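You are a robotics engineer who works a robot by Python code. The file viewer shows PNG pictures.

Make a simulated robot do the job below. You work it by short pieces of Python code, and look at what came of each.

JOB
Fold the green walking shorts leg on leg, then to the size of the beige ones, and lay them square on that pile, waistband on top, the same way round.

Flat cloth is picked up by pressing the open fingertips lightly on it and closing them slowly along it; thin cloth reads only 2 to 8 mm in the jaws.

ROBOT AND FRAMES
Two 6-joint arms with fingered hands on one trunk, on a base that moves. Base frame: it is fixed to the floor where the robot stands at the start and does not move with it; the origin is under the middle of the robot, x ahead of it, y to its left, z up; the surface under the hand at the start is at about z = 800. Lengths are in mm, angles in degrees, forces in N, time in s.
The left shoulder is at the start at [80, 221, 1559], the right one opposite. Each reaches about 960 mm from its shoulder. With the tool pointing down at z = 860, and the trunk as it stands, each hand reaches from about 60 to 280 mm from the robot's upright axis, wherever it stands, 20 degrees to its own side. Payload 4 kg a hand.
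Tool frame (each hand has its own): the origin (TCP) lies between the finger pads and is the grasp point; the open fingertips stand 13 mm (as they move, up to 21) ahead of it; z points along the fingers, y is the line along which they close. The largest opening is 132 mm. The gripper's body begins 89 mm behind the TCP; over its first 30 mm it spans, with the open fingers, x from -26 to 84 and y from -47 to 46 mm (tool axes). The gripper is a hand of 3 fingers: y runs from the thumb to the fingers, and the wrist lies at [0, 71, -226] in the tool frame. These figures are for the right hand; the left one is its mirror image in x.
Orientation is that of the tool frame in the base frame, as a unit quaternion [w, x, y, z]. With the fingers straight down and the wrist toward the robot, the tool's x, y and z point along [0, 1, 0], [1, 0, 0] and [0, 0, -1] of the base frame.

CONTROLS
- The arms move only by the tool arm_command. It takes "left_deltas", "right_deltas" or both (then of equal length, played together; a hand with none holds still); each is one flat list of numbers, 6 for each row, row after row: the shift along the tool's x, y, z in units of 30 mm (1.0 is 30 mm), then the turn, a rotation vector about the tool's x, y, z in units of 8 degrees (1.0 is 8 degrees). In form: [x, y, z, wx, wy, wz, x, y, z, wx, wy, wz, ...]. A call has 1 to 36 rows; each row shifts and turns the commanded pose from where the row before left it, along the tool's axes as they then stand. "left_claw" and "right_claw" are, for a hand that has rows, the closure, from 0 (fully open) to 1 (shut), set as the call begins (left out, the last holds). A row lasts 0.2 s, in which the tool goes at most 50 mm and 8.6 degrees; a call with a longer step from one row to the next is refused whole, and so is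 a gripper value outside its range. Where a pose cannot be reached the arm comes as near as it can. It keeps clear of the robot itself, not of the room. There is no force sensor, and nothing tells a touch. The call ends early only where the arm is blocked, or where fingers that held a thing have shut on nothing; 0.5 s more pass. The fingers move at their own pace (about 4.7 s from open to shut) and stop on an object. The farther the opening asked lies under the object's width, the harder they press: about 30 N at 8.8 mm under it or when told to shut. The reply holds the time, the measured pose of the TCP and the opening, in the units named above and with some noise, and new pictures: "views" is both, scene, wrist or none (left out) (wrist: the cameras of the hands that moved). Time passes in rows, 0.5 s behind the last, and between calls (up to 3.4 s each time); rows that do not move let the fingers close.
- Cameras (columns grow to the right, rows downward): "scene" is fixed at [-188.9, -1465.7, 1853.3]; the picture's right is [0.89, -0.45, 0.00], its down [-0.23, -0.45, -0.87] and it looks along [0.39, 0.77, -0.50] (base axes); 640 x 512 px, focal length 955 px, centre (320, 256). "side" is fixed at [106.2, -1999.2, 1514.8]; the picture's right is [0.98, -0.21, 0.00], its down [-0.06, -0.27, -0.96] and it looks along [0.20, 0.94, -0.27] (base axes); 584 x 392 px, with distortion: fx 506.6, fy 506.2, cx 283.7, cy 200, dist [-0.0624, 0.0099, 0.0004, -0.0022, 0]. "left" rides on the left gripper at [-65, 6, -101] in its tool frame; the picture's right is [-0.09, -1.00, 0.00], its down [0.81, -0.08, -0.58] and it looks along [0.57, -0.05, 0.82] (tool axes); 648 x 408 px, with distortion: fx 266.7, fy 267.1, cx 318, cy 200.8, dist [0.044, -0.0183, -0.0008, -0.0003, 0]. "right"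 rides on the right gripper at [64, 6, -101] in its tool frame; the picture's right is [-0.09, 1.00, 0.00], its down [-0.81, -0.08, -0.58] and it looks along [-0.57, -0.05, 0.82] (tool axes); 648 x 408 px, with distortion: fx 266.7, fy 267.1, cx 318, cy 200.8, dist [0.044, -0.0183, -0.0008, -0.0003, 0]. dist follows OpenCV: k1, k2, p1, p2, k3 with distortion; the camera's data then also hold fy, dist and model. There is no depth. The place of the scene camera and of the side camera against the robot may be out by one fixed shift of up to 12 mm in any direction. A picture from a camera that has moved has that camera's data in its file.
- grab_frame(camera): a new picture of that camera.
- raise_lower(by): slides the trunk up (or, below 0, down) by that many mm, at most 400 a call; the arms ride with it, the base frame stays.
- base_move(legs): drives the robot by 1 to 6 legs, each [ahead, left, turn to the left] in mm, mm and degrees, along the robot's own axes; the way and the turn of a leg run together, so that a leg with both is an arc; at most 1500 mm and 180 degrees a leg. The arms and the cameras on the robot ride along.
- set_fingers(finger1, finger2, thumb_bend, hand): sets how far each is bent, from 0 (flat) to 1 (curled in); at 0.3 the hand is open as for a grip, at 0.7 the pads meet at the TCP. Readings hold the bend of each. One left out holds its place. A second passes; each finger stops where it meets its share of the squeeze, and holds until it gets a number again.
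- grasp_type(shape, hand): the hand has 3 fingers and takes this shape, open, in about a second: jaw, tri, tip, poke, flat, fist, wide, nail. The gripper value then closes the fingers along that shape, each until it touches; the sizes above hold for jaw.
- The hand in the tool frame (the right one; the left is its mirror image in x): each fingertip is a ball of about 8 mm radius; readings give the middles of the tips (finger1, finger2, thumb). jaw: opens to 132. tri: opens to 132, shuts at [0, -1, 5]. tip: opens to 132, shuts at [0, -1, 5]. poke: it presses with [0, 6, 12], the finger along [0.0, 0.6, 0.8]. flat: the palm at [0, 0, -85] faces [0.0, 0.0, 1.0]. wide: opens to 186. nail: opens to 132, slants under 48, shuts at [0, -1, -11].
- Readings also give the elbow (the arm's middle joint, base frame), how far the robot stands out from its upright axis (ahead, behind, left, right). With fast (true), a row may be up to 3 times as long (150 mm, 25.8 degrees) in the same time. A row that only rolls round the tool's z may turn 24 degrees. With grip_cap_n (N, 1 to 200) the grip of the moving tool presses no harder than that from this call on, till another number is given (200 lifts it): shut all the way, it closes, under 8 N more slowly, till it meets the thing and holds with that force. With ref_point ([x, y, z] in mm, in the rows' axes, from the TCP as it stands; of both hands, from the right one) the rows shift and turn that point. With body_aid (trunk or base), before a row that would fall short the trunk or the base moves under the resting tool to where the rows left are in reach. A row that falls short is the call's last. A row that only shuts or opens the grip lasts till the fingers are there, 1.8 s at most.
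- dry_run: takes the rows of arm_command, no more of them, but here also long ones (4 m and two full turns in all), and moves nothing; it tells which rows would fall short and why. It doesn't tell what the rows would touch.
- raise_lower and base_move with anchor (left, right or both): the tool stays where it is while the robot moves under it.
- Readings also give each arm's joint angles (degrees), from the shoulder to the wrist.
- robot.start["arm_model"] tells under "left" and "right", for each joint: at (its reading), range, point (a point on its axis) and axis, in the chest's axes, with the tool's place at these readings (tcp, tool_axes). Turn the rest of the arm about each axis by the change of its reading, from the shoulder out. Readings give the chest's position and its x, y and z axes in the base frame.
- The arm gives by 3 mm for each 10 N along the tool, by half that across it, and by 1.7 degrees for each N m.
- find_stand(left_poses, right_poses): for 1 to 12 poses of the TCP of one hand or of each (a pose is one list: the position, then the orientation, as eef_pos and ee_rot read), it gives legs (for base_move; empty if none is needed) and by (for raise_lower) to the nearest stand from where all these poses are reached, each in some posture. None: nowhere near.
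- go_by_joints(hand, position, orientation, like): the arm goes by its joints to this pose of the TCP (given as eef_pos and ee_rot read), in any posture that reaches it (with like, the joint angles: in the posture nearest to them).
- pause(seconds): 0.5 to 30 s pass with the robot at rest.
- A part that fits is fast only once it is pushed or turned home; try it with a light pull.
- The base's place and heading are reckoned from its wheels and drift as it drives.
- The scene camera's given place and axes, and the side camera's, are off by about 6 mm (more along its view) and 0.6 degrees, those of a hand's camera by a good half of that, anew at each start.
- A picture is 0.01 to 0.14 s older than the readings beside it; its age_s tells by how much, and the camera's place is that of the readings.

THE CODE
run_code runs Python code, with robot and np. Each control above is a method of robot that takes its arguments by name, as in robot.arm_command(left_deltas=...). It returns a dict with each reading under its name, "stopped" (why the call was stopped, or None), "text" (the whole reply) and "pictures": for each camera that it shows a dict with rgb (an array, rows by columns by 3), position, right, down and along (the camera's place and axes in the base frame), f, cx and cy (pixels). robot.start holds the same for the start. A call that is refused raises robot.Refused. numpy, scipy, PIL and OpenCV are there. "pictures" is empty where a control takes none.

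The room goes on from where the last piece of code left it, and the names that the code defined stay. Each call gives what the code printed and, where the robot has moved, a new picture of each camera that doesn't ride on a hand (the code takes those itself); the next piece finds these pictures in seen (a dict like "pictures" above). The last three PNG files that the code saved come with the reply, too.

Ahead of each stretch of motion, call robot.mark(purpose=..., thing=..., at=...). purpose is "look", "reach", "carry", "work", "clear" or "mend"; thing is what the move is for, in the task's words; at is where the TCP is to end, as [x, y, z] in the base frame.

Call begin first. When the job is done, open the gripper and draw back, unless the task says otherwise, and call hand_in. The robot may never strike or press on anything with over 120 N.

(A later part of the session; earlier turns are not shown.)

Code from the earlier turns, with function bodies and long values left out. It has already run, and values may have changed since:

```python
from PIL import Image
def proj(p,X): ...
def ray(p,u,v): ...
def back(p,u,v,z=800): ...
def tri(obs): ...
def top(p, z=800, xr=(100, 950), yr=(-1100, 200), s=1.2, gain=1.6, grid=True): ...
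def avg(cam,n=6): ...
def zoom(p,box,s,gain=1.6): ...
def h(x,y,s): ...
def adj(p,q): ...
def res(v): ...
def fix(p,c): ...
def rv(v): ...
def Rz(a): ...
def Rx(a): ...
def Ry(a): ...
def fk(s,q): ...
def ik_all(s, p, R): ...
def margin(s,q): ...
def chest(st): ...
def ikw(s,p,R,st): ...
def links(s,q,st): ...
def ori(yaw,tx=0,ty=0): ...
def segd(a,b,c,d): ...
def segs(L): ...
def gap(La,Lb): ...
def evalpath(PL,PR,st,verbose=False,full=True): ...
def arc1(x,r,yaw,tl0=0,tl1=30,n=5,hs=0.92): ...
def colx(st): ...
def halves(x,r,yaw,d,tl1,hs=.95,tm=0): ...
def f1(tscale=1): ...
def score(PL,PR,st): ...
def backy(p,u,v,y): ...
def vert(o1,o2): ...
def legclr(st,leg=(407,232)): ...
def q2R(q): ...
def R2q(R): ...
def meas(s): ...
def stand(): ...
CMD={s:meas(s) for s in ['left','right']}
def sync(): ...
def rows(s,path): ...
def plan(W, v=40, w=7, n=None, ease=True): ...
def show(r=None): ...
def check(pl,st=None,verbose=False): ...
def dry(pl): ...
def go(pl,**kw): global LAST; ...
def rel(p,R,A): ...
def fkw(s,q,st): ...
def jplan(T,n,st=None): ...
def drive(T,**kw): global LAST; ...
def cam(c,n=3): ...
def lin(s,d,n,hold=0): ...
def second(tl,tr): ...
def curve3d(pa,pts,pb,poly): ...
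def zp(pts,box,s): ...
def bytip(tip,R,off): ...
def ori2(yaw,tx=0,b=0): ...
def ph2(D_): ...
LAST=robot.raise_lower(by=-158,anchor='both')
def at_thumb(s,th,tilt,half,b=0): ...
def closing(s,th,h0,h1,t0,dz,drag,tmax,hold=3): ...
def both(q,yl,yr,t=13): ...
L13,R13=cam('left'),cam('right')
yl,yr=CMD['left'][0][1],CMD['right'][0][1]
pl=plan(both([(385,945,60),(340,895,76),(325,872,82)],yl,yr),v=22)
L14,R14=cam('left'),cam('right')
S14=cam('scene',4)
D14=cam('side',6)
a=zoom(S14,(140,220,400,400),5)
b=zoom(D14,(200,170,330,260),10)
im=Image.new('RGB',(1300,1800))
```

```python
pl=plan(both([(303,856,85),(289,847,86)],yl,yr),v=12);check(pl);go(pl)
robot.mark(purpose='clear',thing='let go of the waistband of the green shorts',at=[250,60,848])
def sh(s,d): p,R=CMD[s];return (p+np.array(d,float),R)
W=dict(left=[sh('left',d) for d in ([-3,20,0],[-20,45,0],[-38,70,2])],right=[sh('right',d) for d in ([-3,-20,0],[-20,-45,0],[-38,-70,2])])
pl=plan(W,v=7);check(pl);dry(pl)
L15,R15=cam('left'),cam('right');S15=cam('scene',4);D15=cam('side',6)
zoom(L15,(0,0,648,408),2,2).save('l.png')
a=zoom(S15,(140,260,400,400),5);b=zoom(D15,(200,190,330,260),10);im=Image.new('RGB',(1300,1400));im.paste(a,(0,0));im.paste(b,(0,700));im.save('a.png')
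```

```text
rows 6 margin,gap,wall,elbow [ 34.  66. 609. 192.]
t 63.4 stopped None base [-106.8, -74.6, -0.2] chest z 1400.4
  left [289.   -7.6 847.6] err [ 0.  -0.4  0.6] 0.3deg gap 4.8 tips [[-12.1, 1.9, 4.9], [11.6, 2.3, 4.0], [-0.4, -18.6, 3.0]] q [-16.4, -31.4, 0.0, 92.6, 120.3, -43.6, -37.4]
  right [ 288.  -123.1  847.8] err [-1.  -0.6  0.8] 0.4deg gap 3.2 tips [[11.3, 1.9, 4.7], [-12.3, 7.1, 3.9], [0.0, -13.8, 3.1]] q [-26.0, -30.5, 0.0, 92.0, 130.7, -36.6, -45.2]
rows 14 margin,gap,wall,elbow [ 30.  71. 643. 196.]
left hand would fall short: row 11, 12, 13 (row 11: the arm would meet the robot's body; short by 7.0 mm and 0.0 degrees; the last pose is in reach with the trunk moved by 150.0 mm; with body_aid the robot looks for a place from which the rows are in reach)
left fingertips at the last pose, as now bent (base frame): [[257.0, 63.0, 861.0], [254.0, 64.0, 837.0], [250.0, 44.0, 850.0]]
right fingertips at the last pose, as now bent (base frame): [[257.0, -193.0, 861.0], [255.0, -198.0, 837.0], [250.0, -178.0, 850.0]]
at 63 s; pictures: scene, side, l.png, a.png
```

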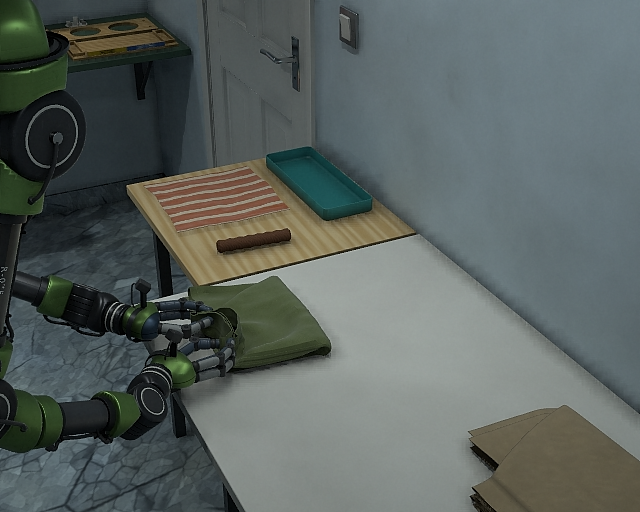

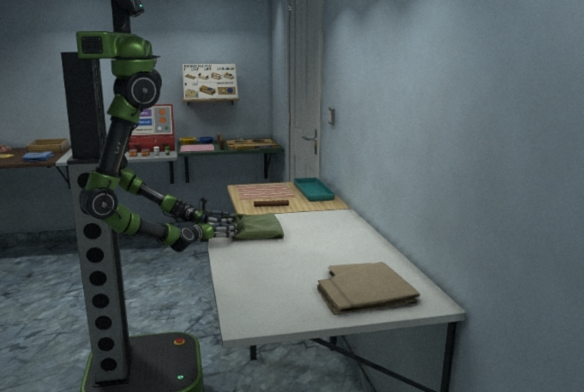

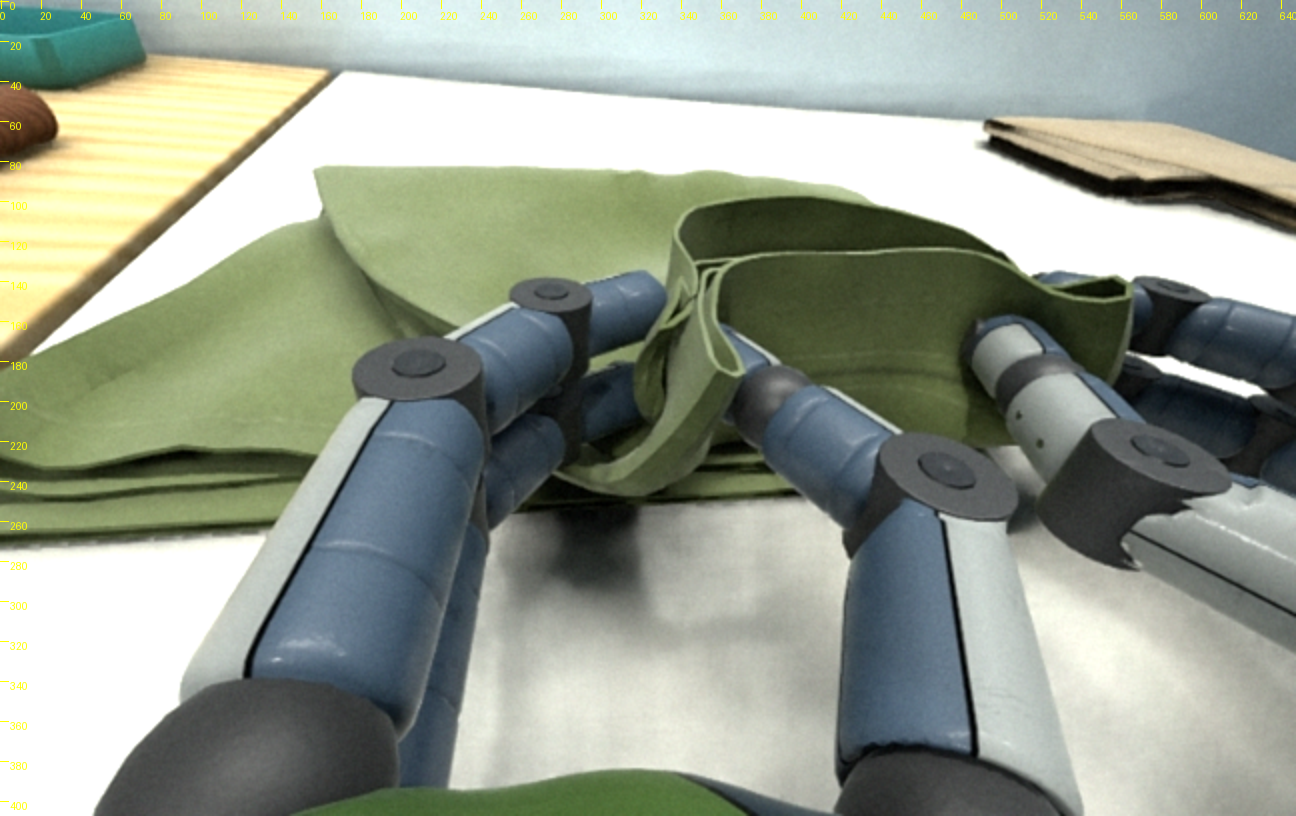

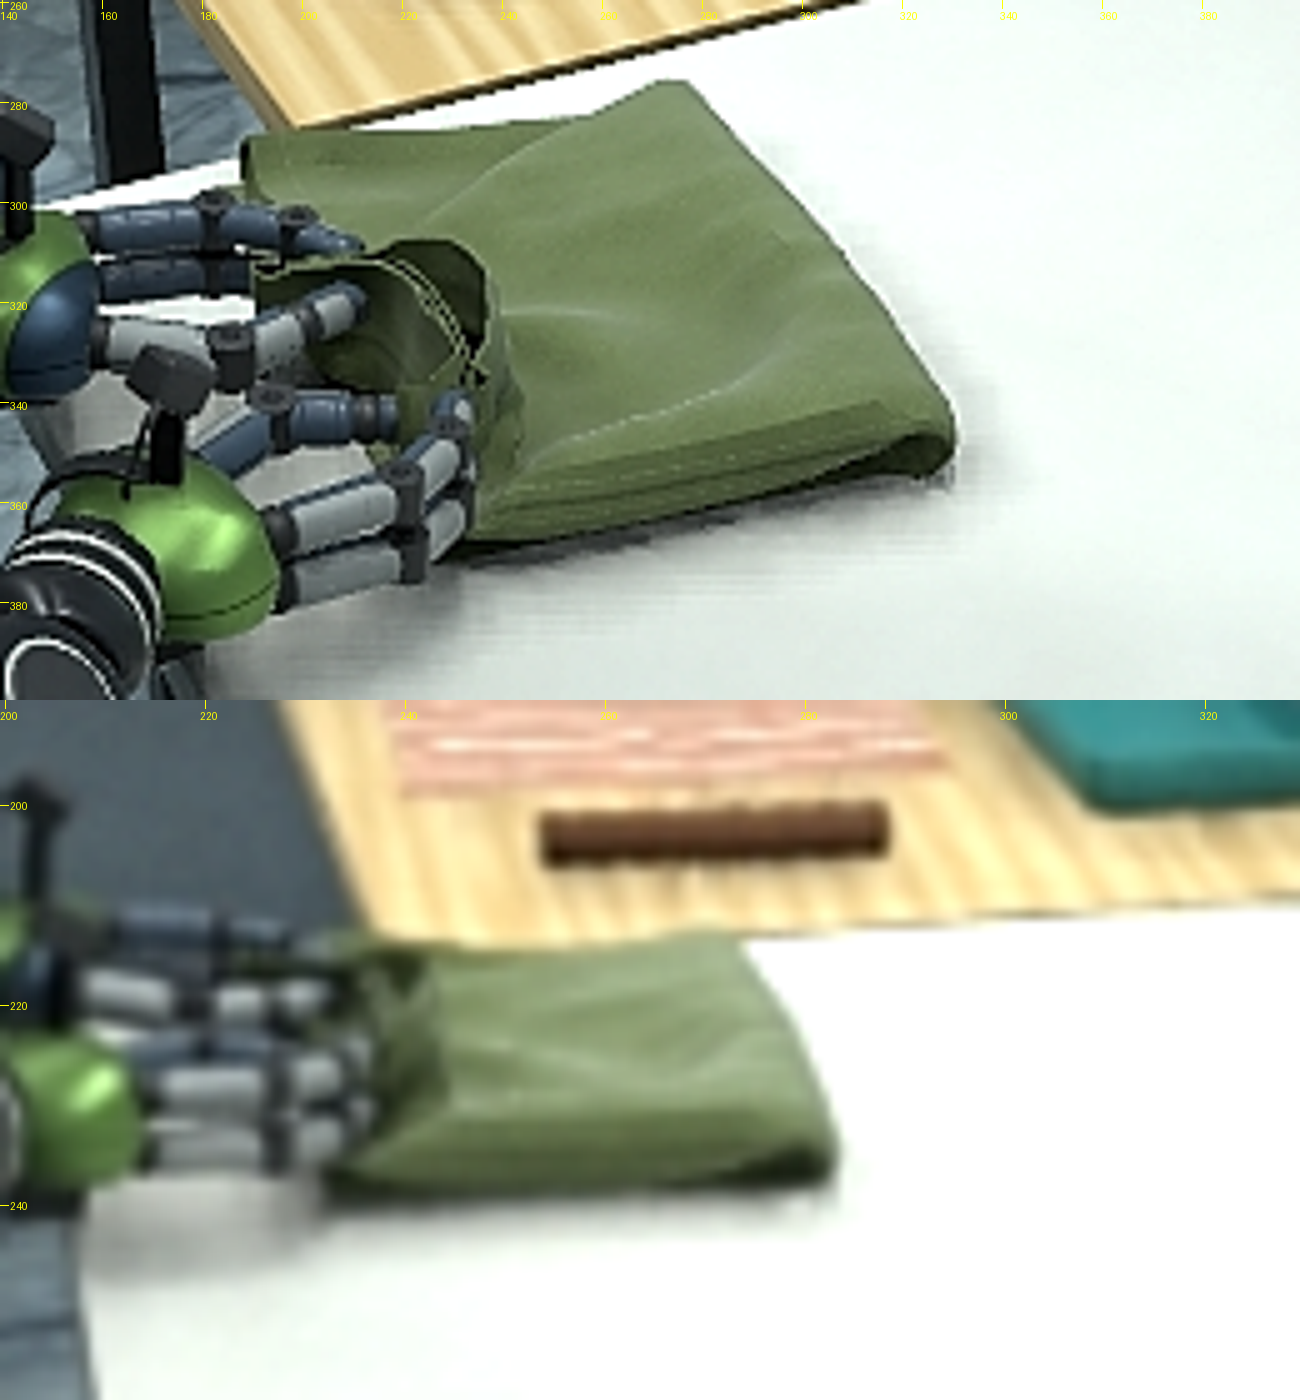

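```python
pL,pR=CMD['left'][0],CMD['right'][0]
Q_=[(-3,20,0,10),(-18,44,0,5),(-32,68,2,0)]
W=dict(left=[(pL+[dx,dy,dz],ori2(90,-t,86)) for dx,dy,dz,t in Q_],right=[(pR+[dx,-dy,dz],ori2(-90,t,86)) for dx,dy,dz,t in Q_])
pl=plan(W,v=7);check(pl)
r=robot.dry_run(**{s+'_deltas':rows(s,pl[s]) for s in pl});print(r['text'][:300])
if 'every row is in reach' in r['text']:
    go(pl,left_claw=0.6,right_claw=0.6)
    L16,R16=cam('left'),cam('right');S16=cam('scene',4);D16=cam('side',6)
    zoom(L16,(0,0,648,408),2,2).save('l.png');zoom(R16,(0,0,648,408),2,2).save('r.png')
    a=zoom(S16,(140,260,400,400),5);b=zoom(D16,(200,190,330,260),10);im=Image.new('RGB',(1300,1400));im.paste(a,(0,0));im.paste(b,(0,700));im.save('a.png')
```

```text
rows 13 margin,gap,wall,elbow [  3.  70. 643. 196.]
every row is in reach
left fingertips at the last pose, as now bent (base frame): [[263.0, 63.0, 861.0], [260.0, 63.0, 837.0], [260.0, 43.0, 849.0]]
right fingertips at the last pose, as now bent (base frame): [[262.0, -193.0, 861.0], [260.0, -198.0, 837.0], [260.0, -177.0, 849.0]]
t 66.6 stopped None base [-106.8, -74.6, -0.2] chest z 1400.4
  left [256.1  59.3 850.2] err [-0.9 -1.5  1.2] 0.4deg gap 58.0 tips [[-12.2, 34.2, 4.5], [11.4, 34.5, 5.4], [0.3, -41.2, 5.3]] q [-13.3, -38.6, 0.0, 95.5, 134.4, -39.3, -50.9]
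  right [ 255.7 -189.7  849.9] err [-1.3  0.8  0.9] 0.3deg gap 57.6 tips [[12.0, 34.6, 5.1], [-12.2, 35.3, 5.1], [-0.6, -39.8, 5.3]] q [-31.2, -37.7, 0.0, 95.3, 162.1, -30.5, -72.6]
at 67 s; pictures: scene, side, l.png, r.png, a.png
```

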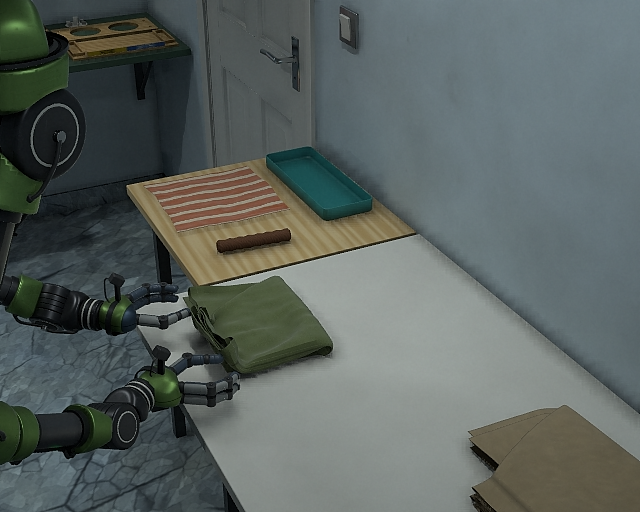

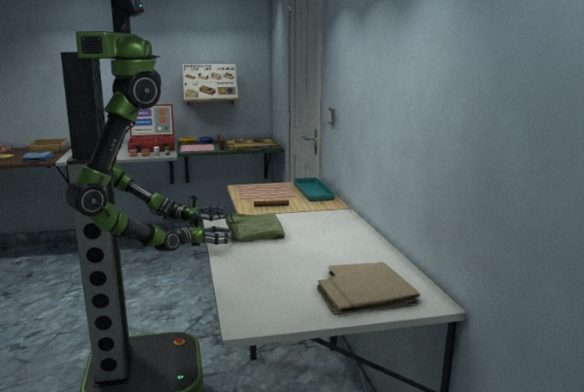

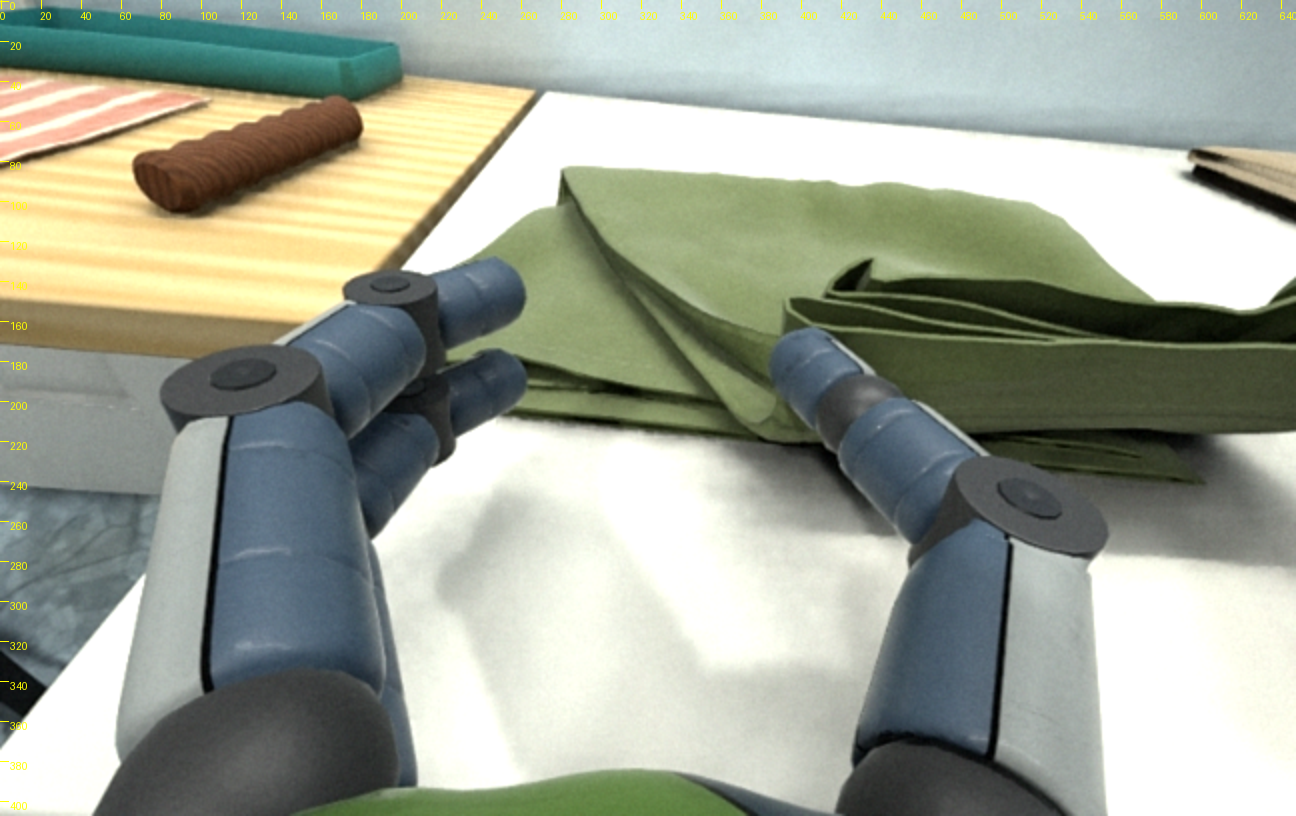

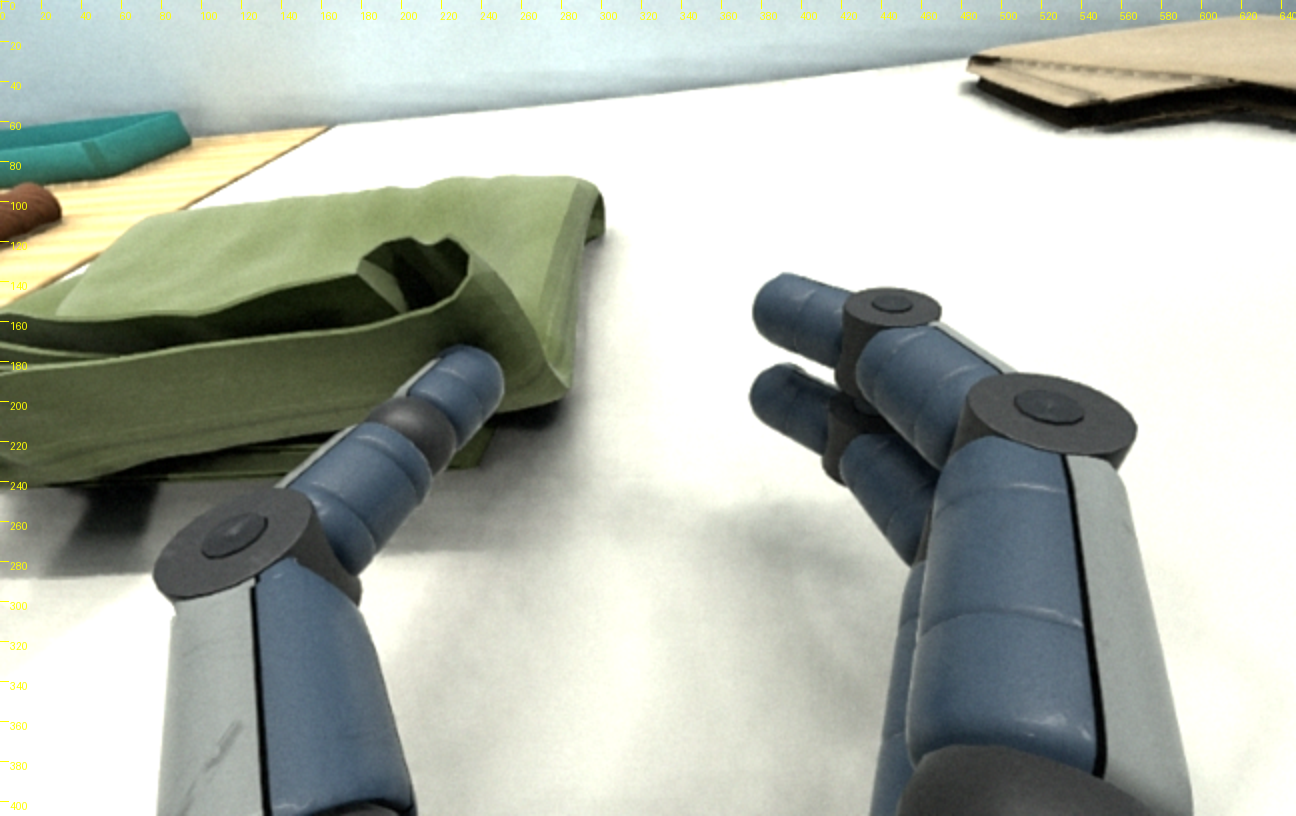

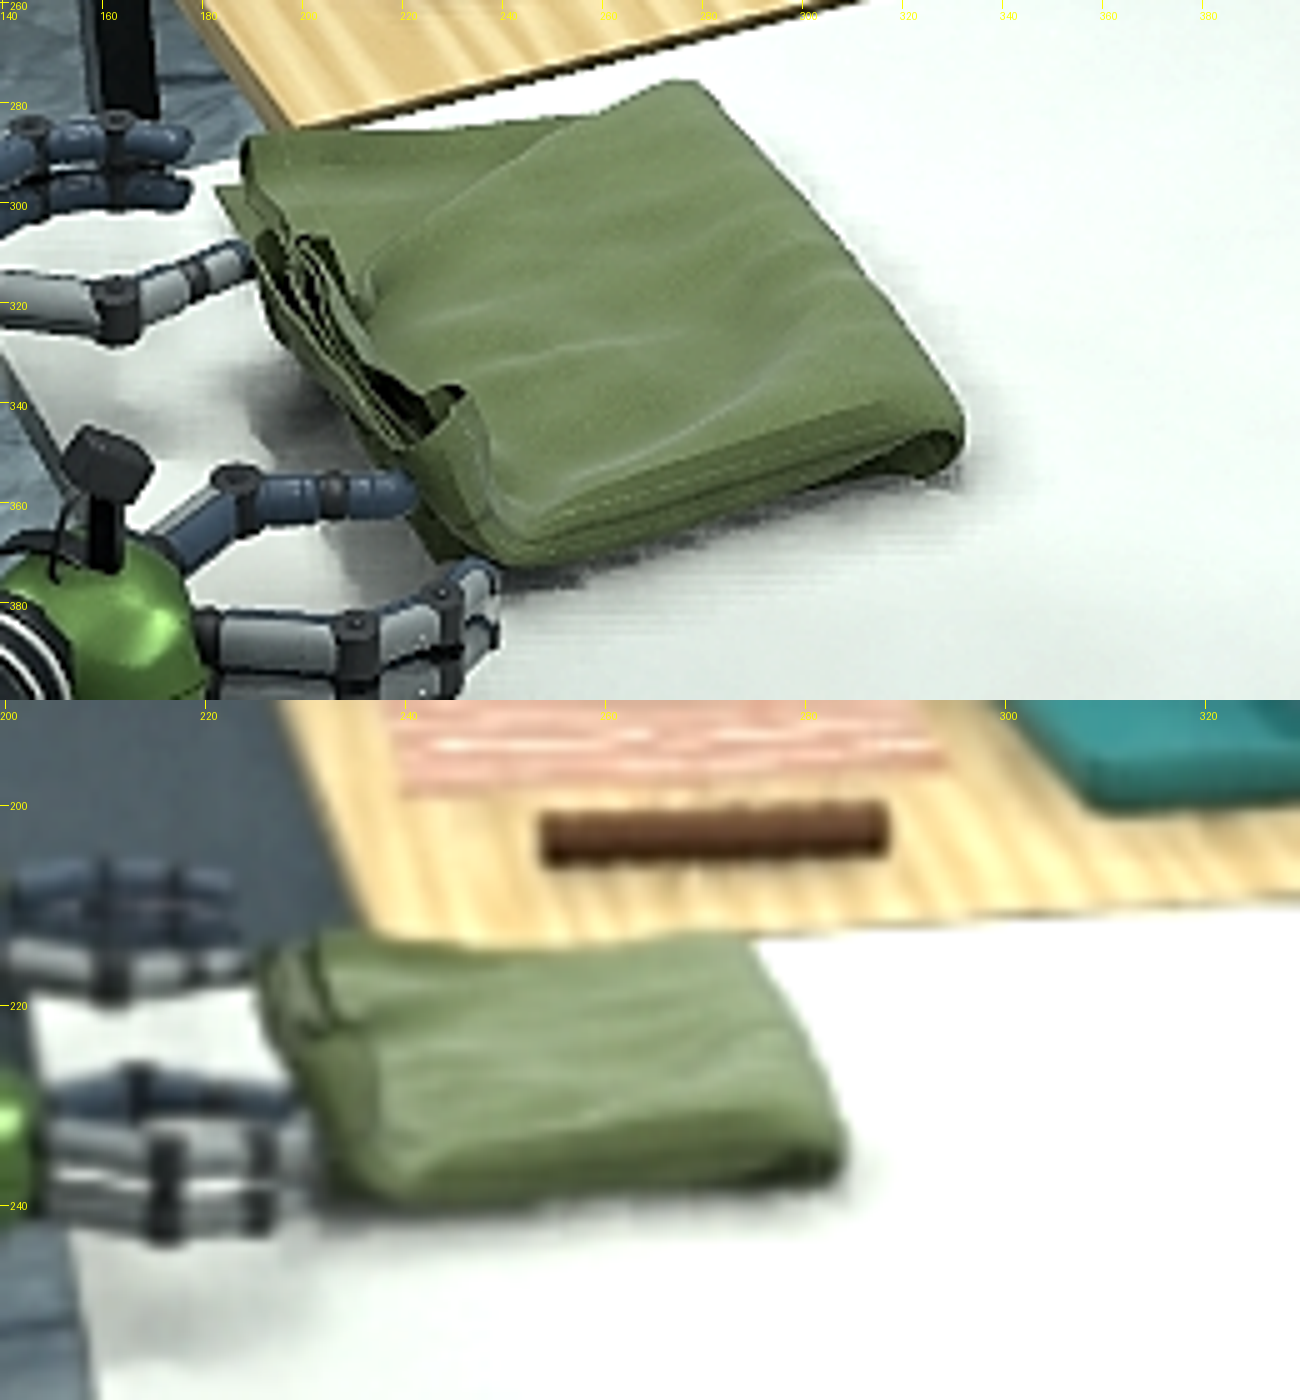

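```python
W=dict(left=[([x,y,z],ori2(90,-t,b)) for x,y,z,t,b in [(262,95,856,0,82),(300,118,895,2,66),(380,112,925,6,36),(445,98,905,8.5,6),(452,95,885,8.5,0)]],
       right=[([x,y,z],ori2(-90,t,b)) for x,y,z,t,b in [(262,-222,856,1,82),(300,-225,895,3,66),(380,-180,925,6,36),(445,-142,905,8.5,6),(452,-137,885,8.5,0)]])
pl=plan(W,v=30,w=7);check(pl,verbose=True)
r=robot.dry_run(**{s+'_deltas':rows(s,pl[s]) for s in pl});print(r['text'][:400])
```

```text
[258.  73. 850.] [ -2. -39.  96. 121. -46. -41.] [ 258. -203.  850.] [-19. -39.  96. 141. -35. -54.] m 23 gap 177 wall 677 elbow 222
[261.  93. 855.] [ 16. -40.  99. 103. -58. -27.] [ 261. -221.  855.] [ -0. -40.  99. 114. -46. -32.] m 26 gap 216 wall 673 elbow 226
[273. 108. 870.] [ 24. -40. 107.  89. -63. -11.] [ 273. -224.  870.] [  4. -41. 107.  98. -46. -13.] m 25 gap 212 wall 658 elbow 227
[292. 117. 889.] [ 24. -39. 115.  79. -65.   6.] [ 292. -225.  889.] [  5. -40. 115.  82. -48.   9.] m 26 gap 211 wall 629 elbow 222
[310. 118. 901.] [ 21. -36. 120.  71. -66.  22.] [ 310. -224.  901.] [  5. -37. 120.  70. -52.  27.] m 27 gap 229 wall 599 elbow 212
[328. 117. 910.] [ 18. -31. 123.  63. -69.  37.] [ 328. -215.  910.] [  2. -32. 123.  60. -56.  45.] m 24 gap 246 wall 568 elbow 199
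[347. 115. 918.] [ 16. -26. 124.  58. -75.  50.] [ 347. -203.  918.] [ -1. -27. 125.  52. -62.  60.] m 22 gap 235 wall 536 elbow 184
[365. 114. 923.] [ 14. -19. 124.  54. -81.  62.] [ 365. -190.  923.] [ -4. -20. 124.  47. -69.  72.] m 23 gap 223 wall 503 elbow 172
[383. 112. 925.] [ 12. -13. 121.  52. -87.  71.] [ 383. -179.  925.] [ -5. -14. 122.  45. -75.  81.] m 25 gap 213 wall 472 elbow 165
[399. 109. 924.] [ 11.  -7. 117.  51. -92.  78.] [ 399. -169.  924.] [ -6.  -7. 118.  45. -81.  88.] m 23 gap 203 wall 441 elbow 162
[416. 106. 920.] [  9.  -0. 112.  50. -97.  85.] [ 416. -160.  920.] [ -6.  -1. 112.  45. -86.  94.] m 18 gap 193 wall 411 elbow 164
[430. 102. 915.] [   8.    5.  105.   50. -100.   90.] [ 430. -151.  915.] [ -6.   5. 105.  46. -90.  99.] m 15 gap 183 wall 382 elbow 169
[443.  99. 907.] [   7.   11.   98.   50. -103.   94.] [ 443. -144.  907.] [ -7.  11.  98.  47. -93. 103.] m 12 gap 174 wall 357 elbow 178
[449.  96. 895.] [   7.   14.   91.   50. -104.   96.] [ 449. -139.  895.] [ -7.  14.  91.  48. -94. 104.] m 11 gap 167 wall 341 elbow 185
[452.  95. 885.] [   6.   16.   88.   50. -104.   96.] [ 452. -137.  885.] [ -7.  16.  87.  48. -94. 104.] m 11 gap 164 wall 334 elbow 189
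rows 15 margin,gap,wall,elbow [ 11. 164. 334. 162.]
left hand would fall short: row 2, 3, 4, 5 (row 2: the arm would meet the robot's body; short by 8.0 mm and 1.0 degrees; another posture of the arm reaches the last pose; with body_aid the robot looks for a place from which the rows are in reach)
left fingertips at the last pose, as now bent (base frame): [[464.0, 128.0, 876.0], [440.0, 129.0, 876.0], [452.0, 54.0, 887.0]]
right fingertips at the
at 67 s; pictures: scene, side
```

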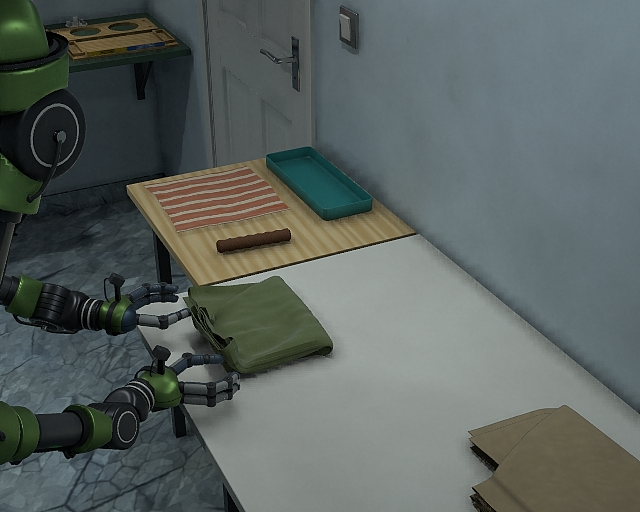

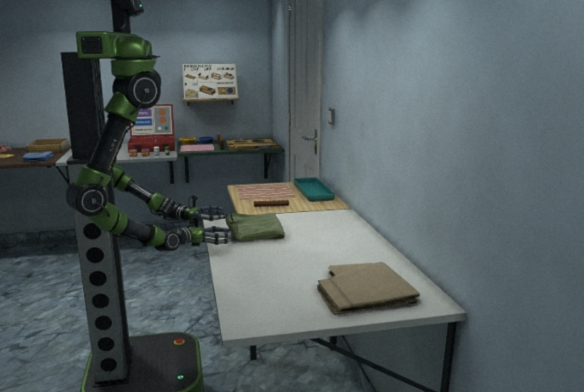

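```python
W=dict(left=[([x,y,z],ori2(90,-t,b)) for x,y,z,t,b in [(260,93,856,-8,82),(300,112,895,-9,66),(380,110,925,0,36),(445,98,905,8,6),(452,95,885,8.5,0)]],
       right=[([x,y,z],ori2(-90,t,b)) for x,y,z,t,b in [(260,-222,856,-2,82),(300,-225,895,0,66),(380,-180,925,6,36),(445,-142,905,8.5,6),(452,-137,885,8.5,0)]])
pl=plan(W,v=30,w=7);check(pl)
r=robot.dry_run(**{s+'_deltas':rows(s,pl[s]) for s in pl});print(r['text'][:300])
if 'every row is in reach' in r['text']:
    robot.mark(purpose='reach',thing='the two ends of the fold of the green shorts',at=[462,95,822])
    go(pl,left_claw=0.5,right_claw=0.5)
    L17,R17=cam('left'),cam('right');S17=cam('scene',4);D17=cam('side',6)
    zoom(L17,(0,0,648,408),2,2).save('l.png');zoom(R17,(0,0,648,408),2,2).save('r.png')
    a=zoom(S17,(140,260,400,400),5);b=zoom(D17,(200,190,330,260),10);im=Image.new('RGB',(1300,1400));im.paste(a,(0,0));im.paste(b,(0,700));im.save('a.png')
```

```text
rows 16 margin,gap,wall,elbow [ 11. 164. 334. 162.]
every row is in reach
left fingertips at the last pose, as now bent (base frame): [[464.0, 128.0, 876.0], [440.0, 129.0, 876.0], [452.0, 53.0, 887.0]]
right fingertips at the last pose, as now bent (base frame): [[463.0, -171.0, 876.0], [439.0, -171.0, 876.0], [451.0, -97.0, 887.0]]
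t 70.5 stopped None base [-106.9, -74.6, -0.2] chest z 1400.4
  left [452.5  94.6 885.7] err [ 0.5 -0.4  0.7] 0.1deg gap 65.6 tips [[-11.6, 41.4, 5.0], [12.4, 41.0, 5.1], [0.4, -42.4, 4.7]] q [6.3, 16.0, 0.0, 88.6, 50.1, -104.1, 96.9]
  right [ 450.9 -136.5  885.8] err [-1.1  0.5  0.8] 0.3deg gap 65.6 tips [[12.4, 41.3, 5.4], [-11.4, 40.3, 5.0], [0.4, -41.8, 4.2]] q [-6.9, 16.0, 0.0, 88.7, 48.1, -94.7, 105.3]
at 71 s; pictures: scene, side, l.png, r.png, a.png
```

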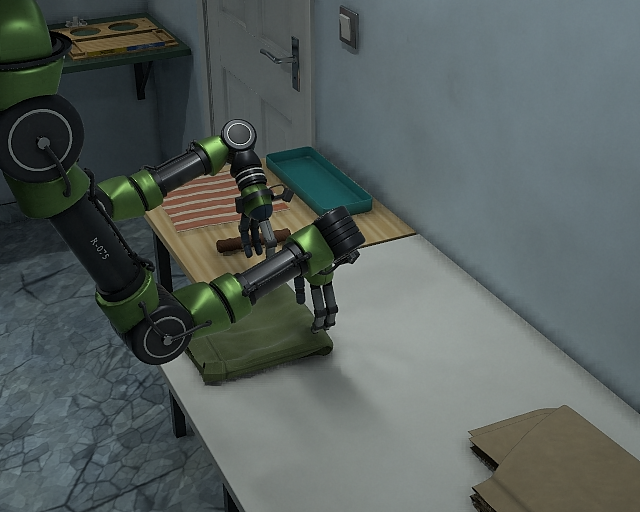

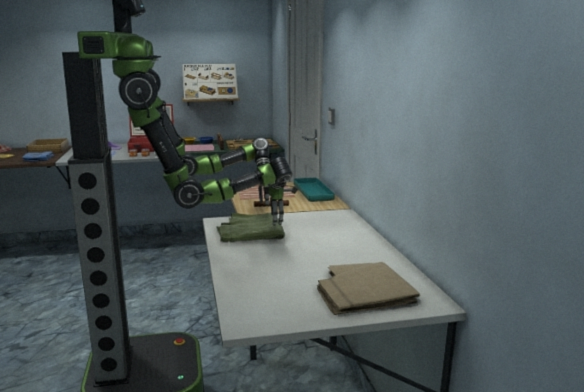

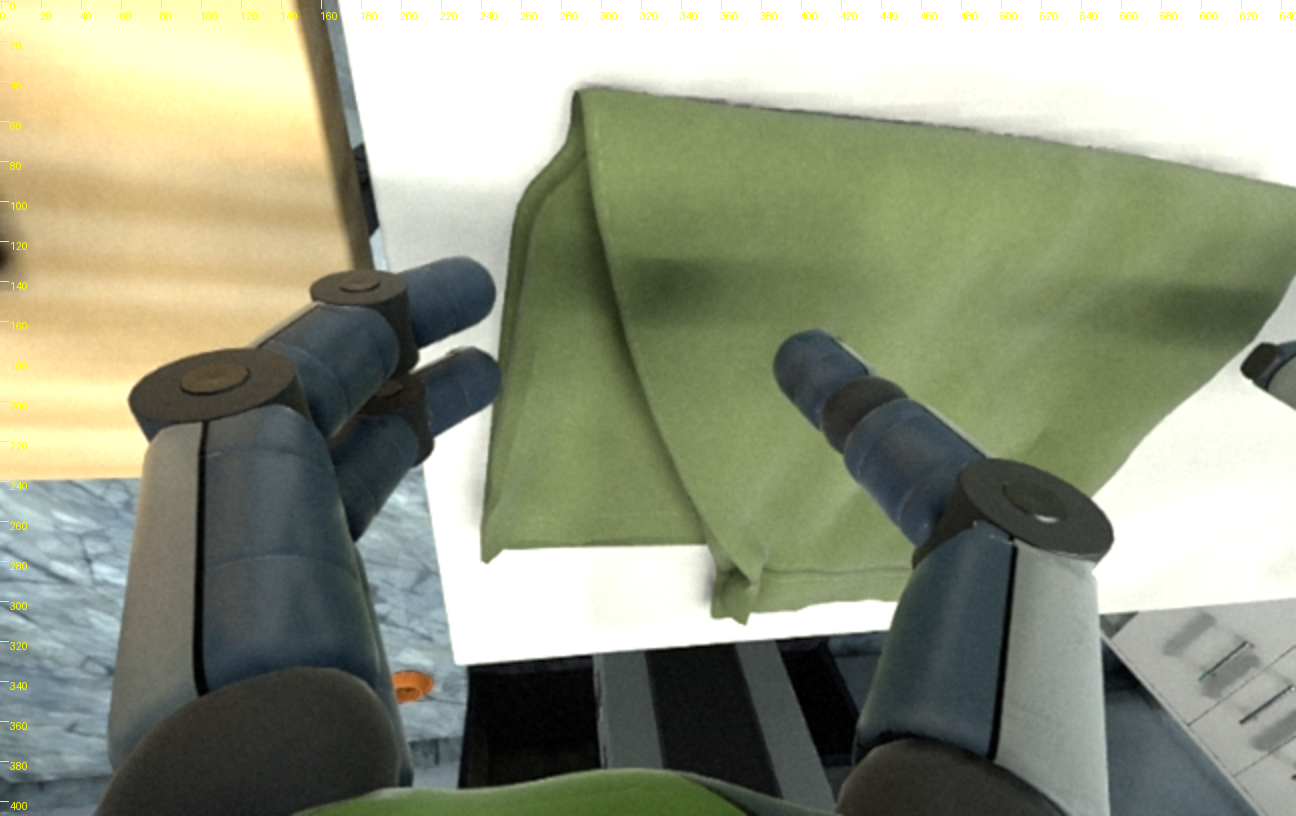

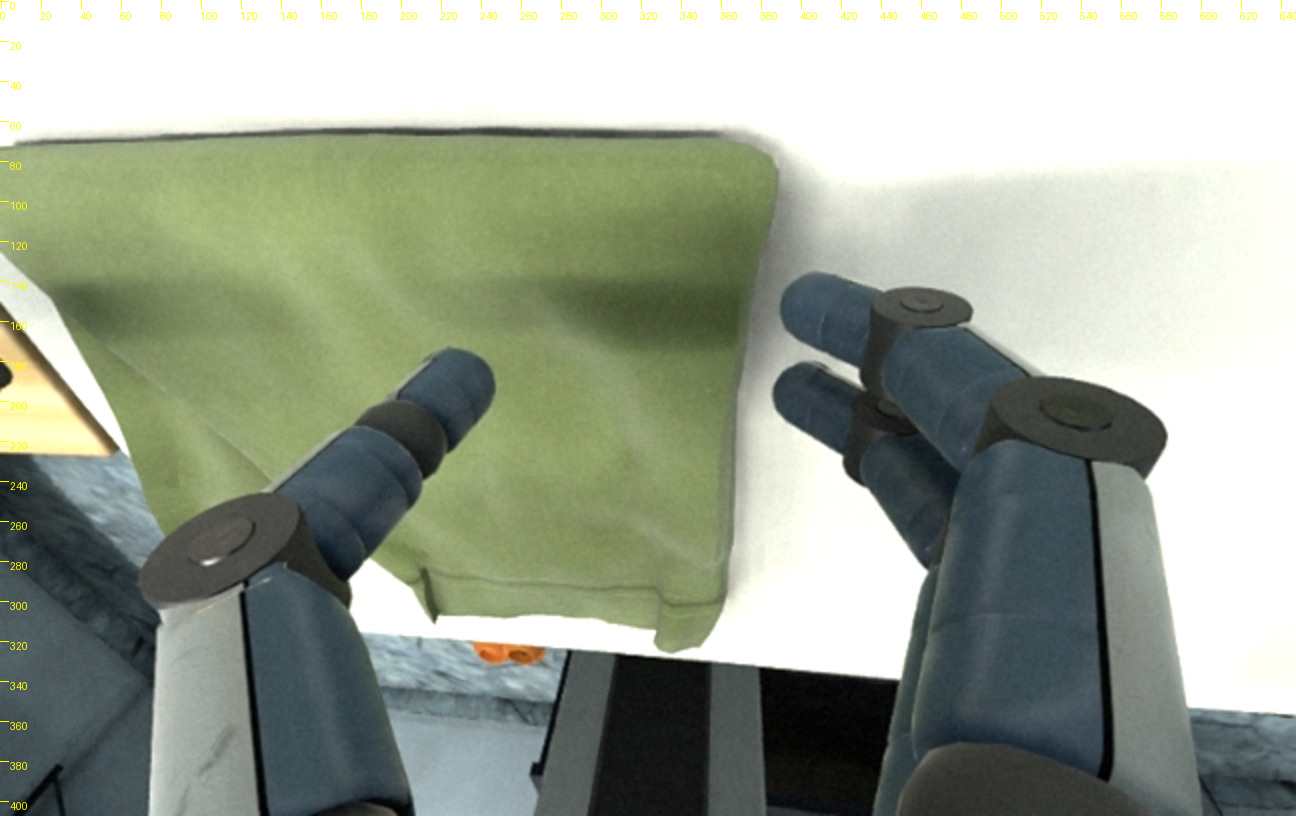

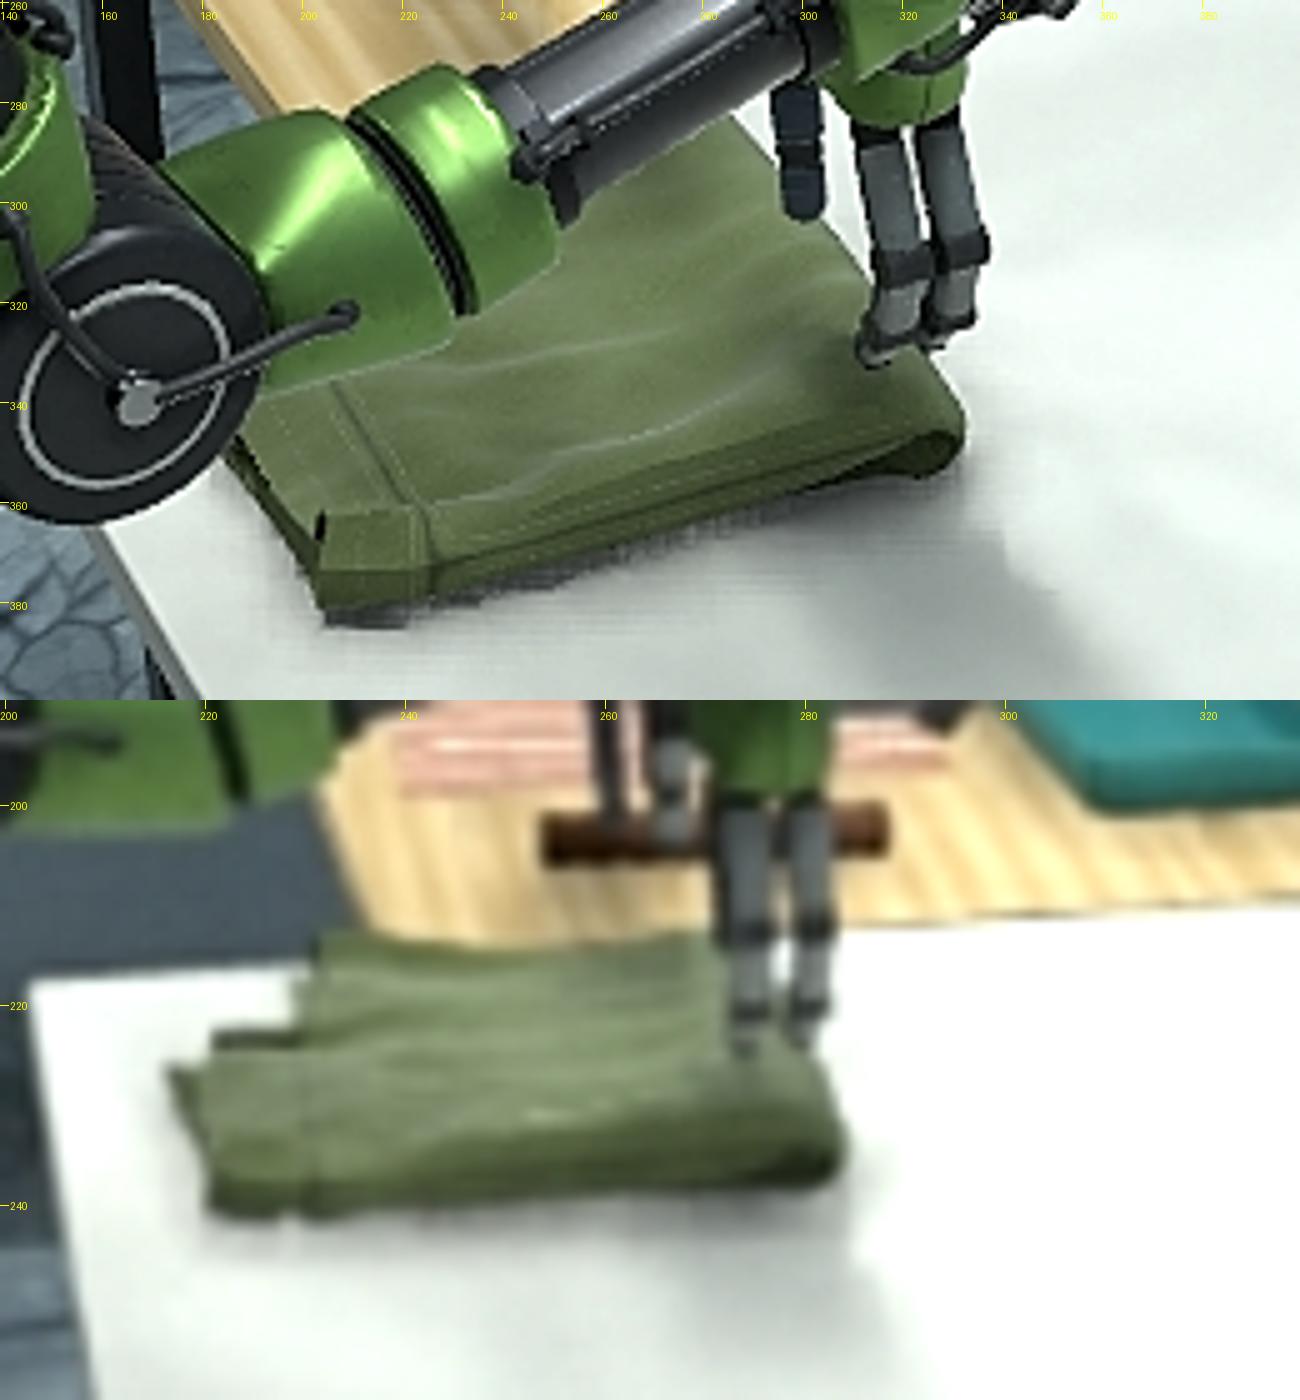

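```python
top(L17,z=815,xr=(180,560),yr=(-230,200),s=2.6,gain=1.6).save('l.png')
top(R17,z=815,xr=(180,560),yr=(-230,200),s=2.6,gain=1.6).save('r.png')
print('waist right corner',back(S17,204.5,381.5,803).round(1),'seam',back(S17,225,378,805).round(1),tri([(S17,204,362),(R17,327,322)]))
print('waist left',tri([(L17,373,311),(R17,217,311)]),back(L17,356,308,808).round())
print('fold',[back(L17,u,v,816).round(1) for u,v in [(290,44),(400,54),(560,76)]],[back(R17,u,v,816).round(1) for u,v in [(100,69),(250,68),(360,69)]])
print('left edges: low',[back(L17,u,v,805).round() for u,v in [(262,92),(255,115),(251,150)]],'2nd',[back(L17,u,v,810).round() for u,v in [(266,110),(260,150)]],'top',[back(L17,u,v,826).round() for u,v in [(293,60),(298,100),(305,135)]])
print('right edges',[back(R17,u,v,818).round() for u,v in [(388,86),(383,115),(374,160),(367,240),(362,300)]])
```

```text
waist right corner [ 238.6 -141.6  803. ] seam [ 274.5 -151.1  805. ] (array([ 247.95173787, -119.50206724,  828.14503159]), [np.float64(0.4975960241422767), np.float64(0.49759602414247367)])
waist left (array([251.4914056 ,   6.18996888, 826.75148607]), [np.float64(0.571614069302128), np.float64(0.5716140693021565)]) [231.  17. 808.]
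fold [array([500.6, 104.8, 816. ]), array([500.3,  40.7, 816. ]), array([494.6, -73.7, 816. ])] [array([499.3,   9.4, 816. ]), array([494.2, -90.2, 816. ]), array([ 489.4, -154.8,  816. ])]
left edges: low [array([472., 121., 805.]), array([458., 126., 805.]), array([433., 130., 805.])] 2nd [array([463., 119., 810.]), array([435., 123., 810.])] top [array([495., 104., 826.]), array([474., 100., 826.]), array([454.,  95., 826.])]
right edges [array([ 480., -171.,  818.]), array([ 464., -169.,  818.]), array([ 434., -164.,  818.]), array([ 360., -161.,  818.]), array([ 277., -157.,  818.])]
at 71 s; pictures: l.png, r.png
```

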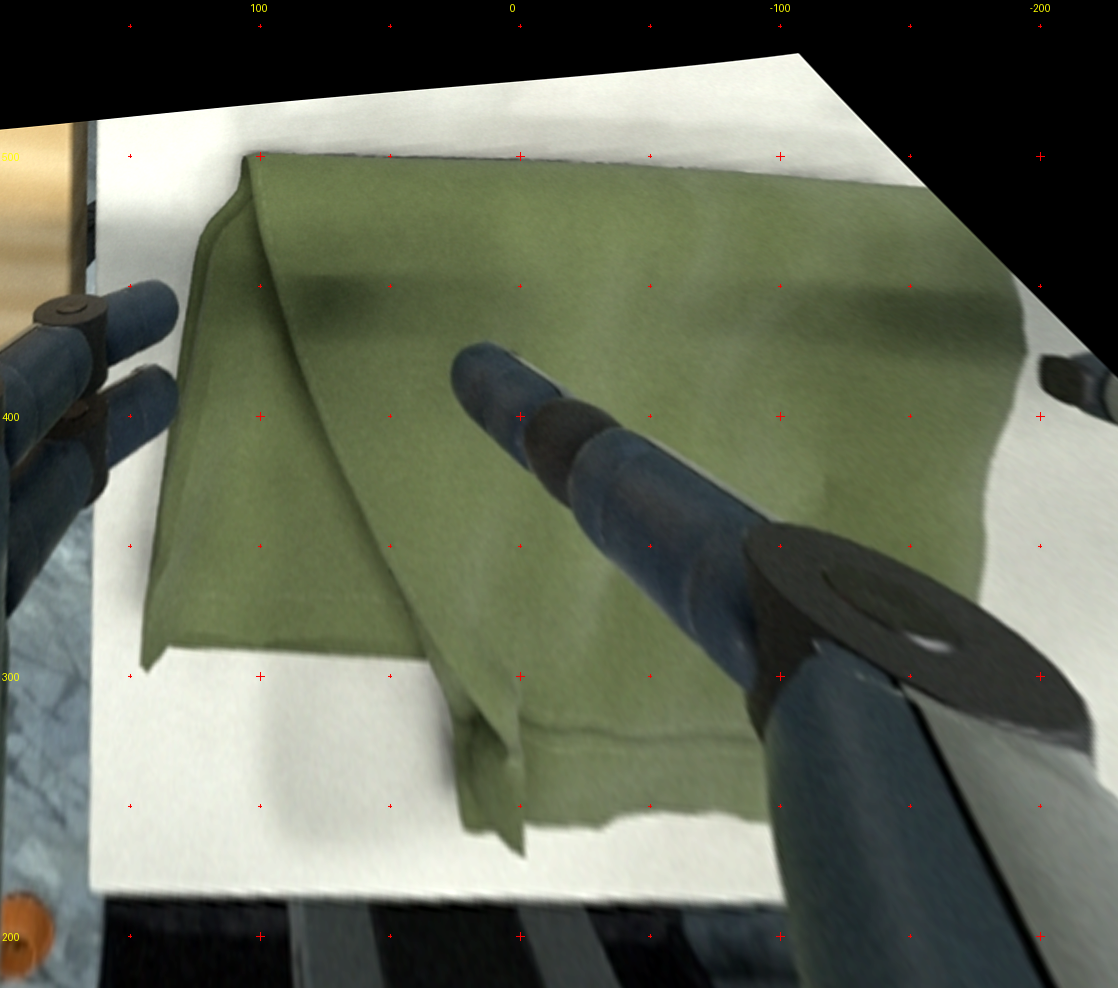

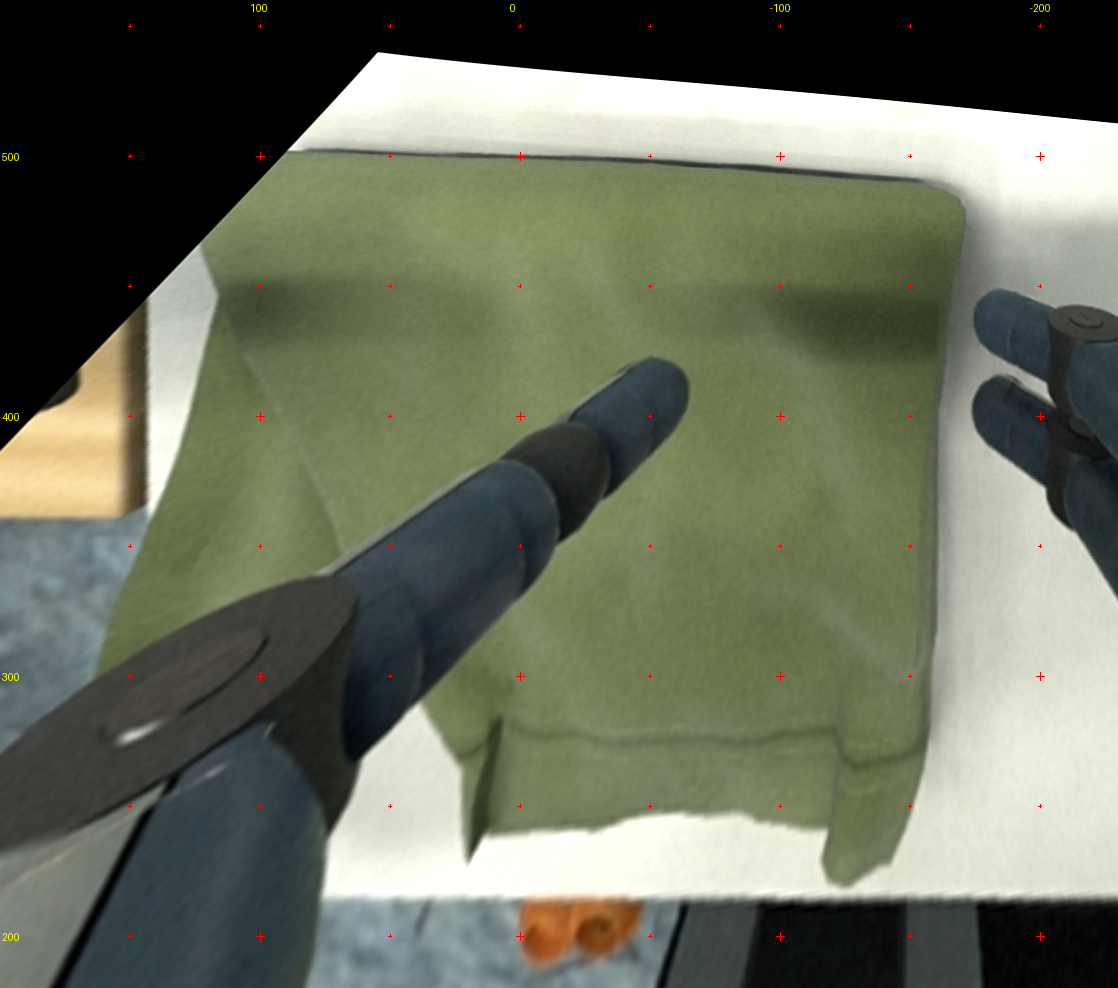

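```python
TL,TR=np.array([474,55,819.5]),np.array([465,-100,819.5])
W=dict(left=[at_thumb('left',TL+d,8,42) for d in ([-3,0,38],[0,0,14],[0,0,0])],
       right=[at_thumb('right',TR+d,8,42) for d in ([-2,0,38],[0,0,14],[0,0,0])])
pl=plan(W,v=12);check(pl);go(pl)
L18,R18=cam('left'),cam('right')
zoom(L18,(120,40,560,320),3,2.3).save('l.png');zoom(R18,(80,40,520,320),3,2.3).save('r.png')
```

```text
rows 9 margin,gap,wall,elbow [ 12. 165. 312. 190.]
t 72.8 stopped None base [-106.9, -74.6, -0.2] chest z 1400.6
  left [475.1  97.2 819.8] err [1.1 0.1 2.2] 0.3deg gap 65.6 tips [[-11.6, 41.4, 5.0], [12.4, 41.0, 5.1], [0.4, -42.4, 4.7]] q [6.1, 19.3, 0.0, 72.9, 47.9, -95.8, 87.3]
  right [ 464.3 -142.1  819.9] err [-0.7  0.   2.3] 0.4deg gap 65.6 tips [[12.4, 41.3, 5.4], [-11.4, 40.3, 5.0], [0.4, -41.8, 4.2]] q [-6.3, 17.7, 0.0, 75.4, 47.4, -87.4, 96.2]
at 73 s; pictures: scene, side, l.png, r.png
```

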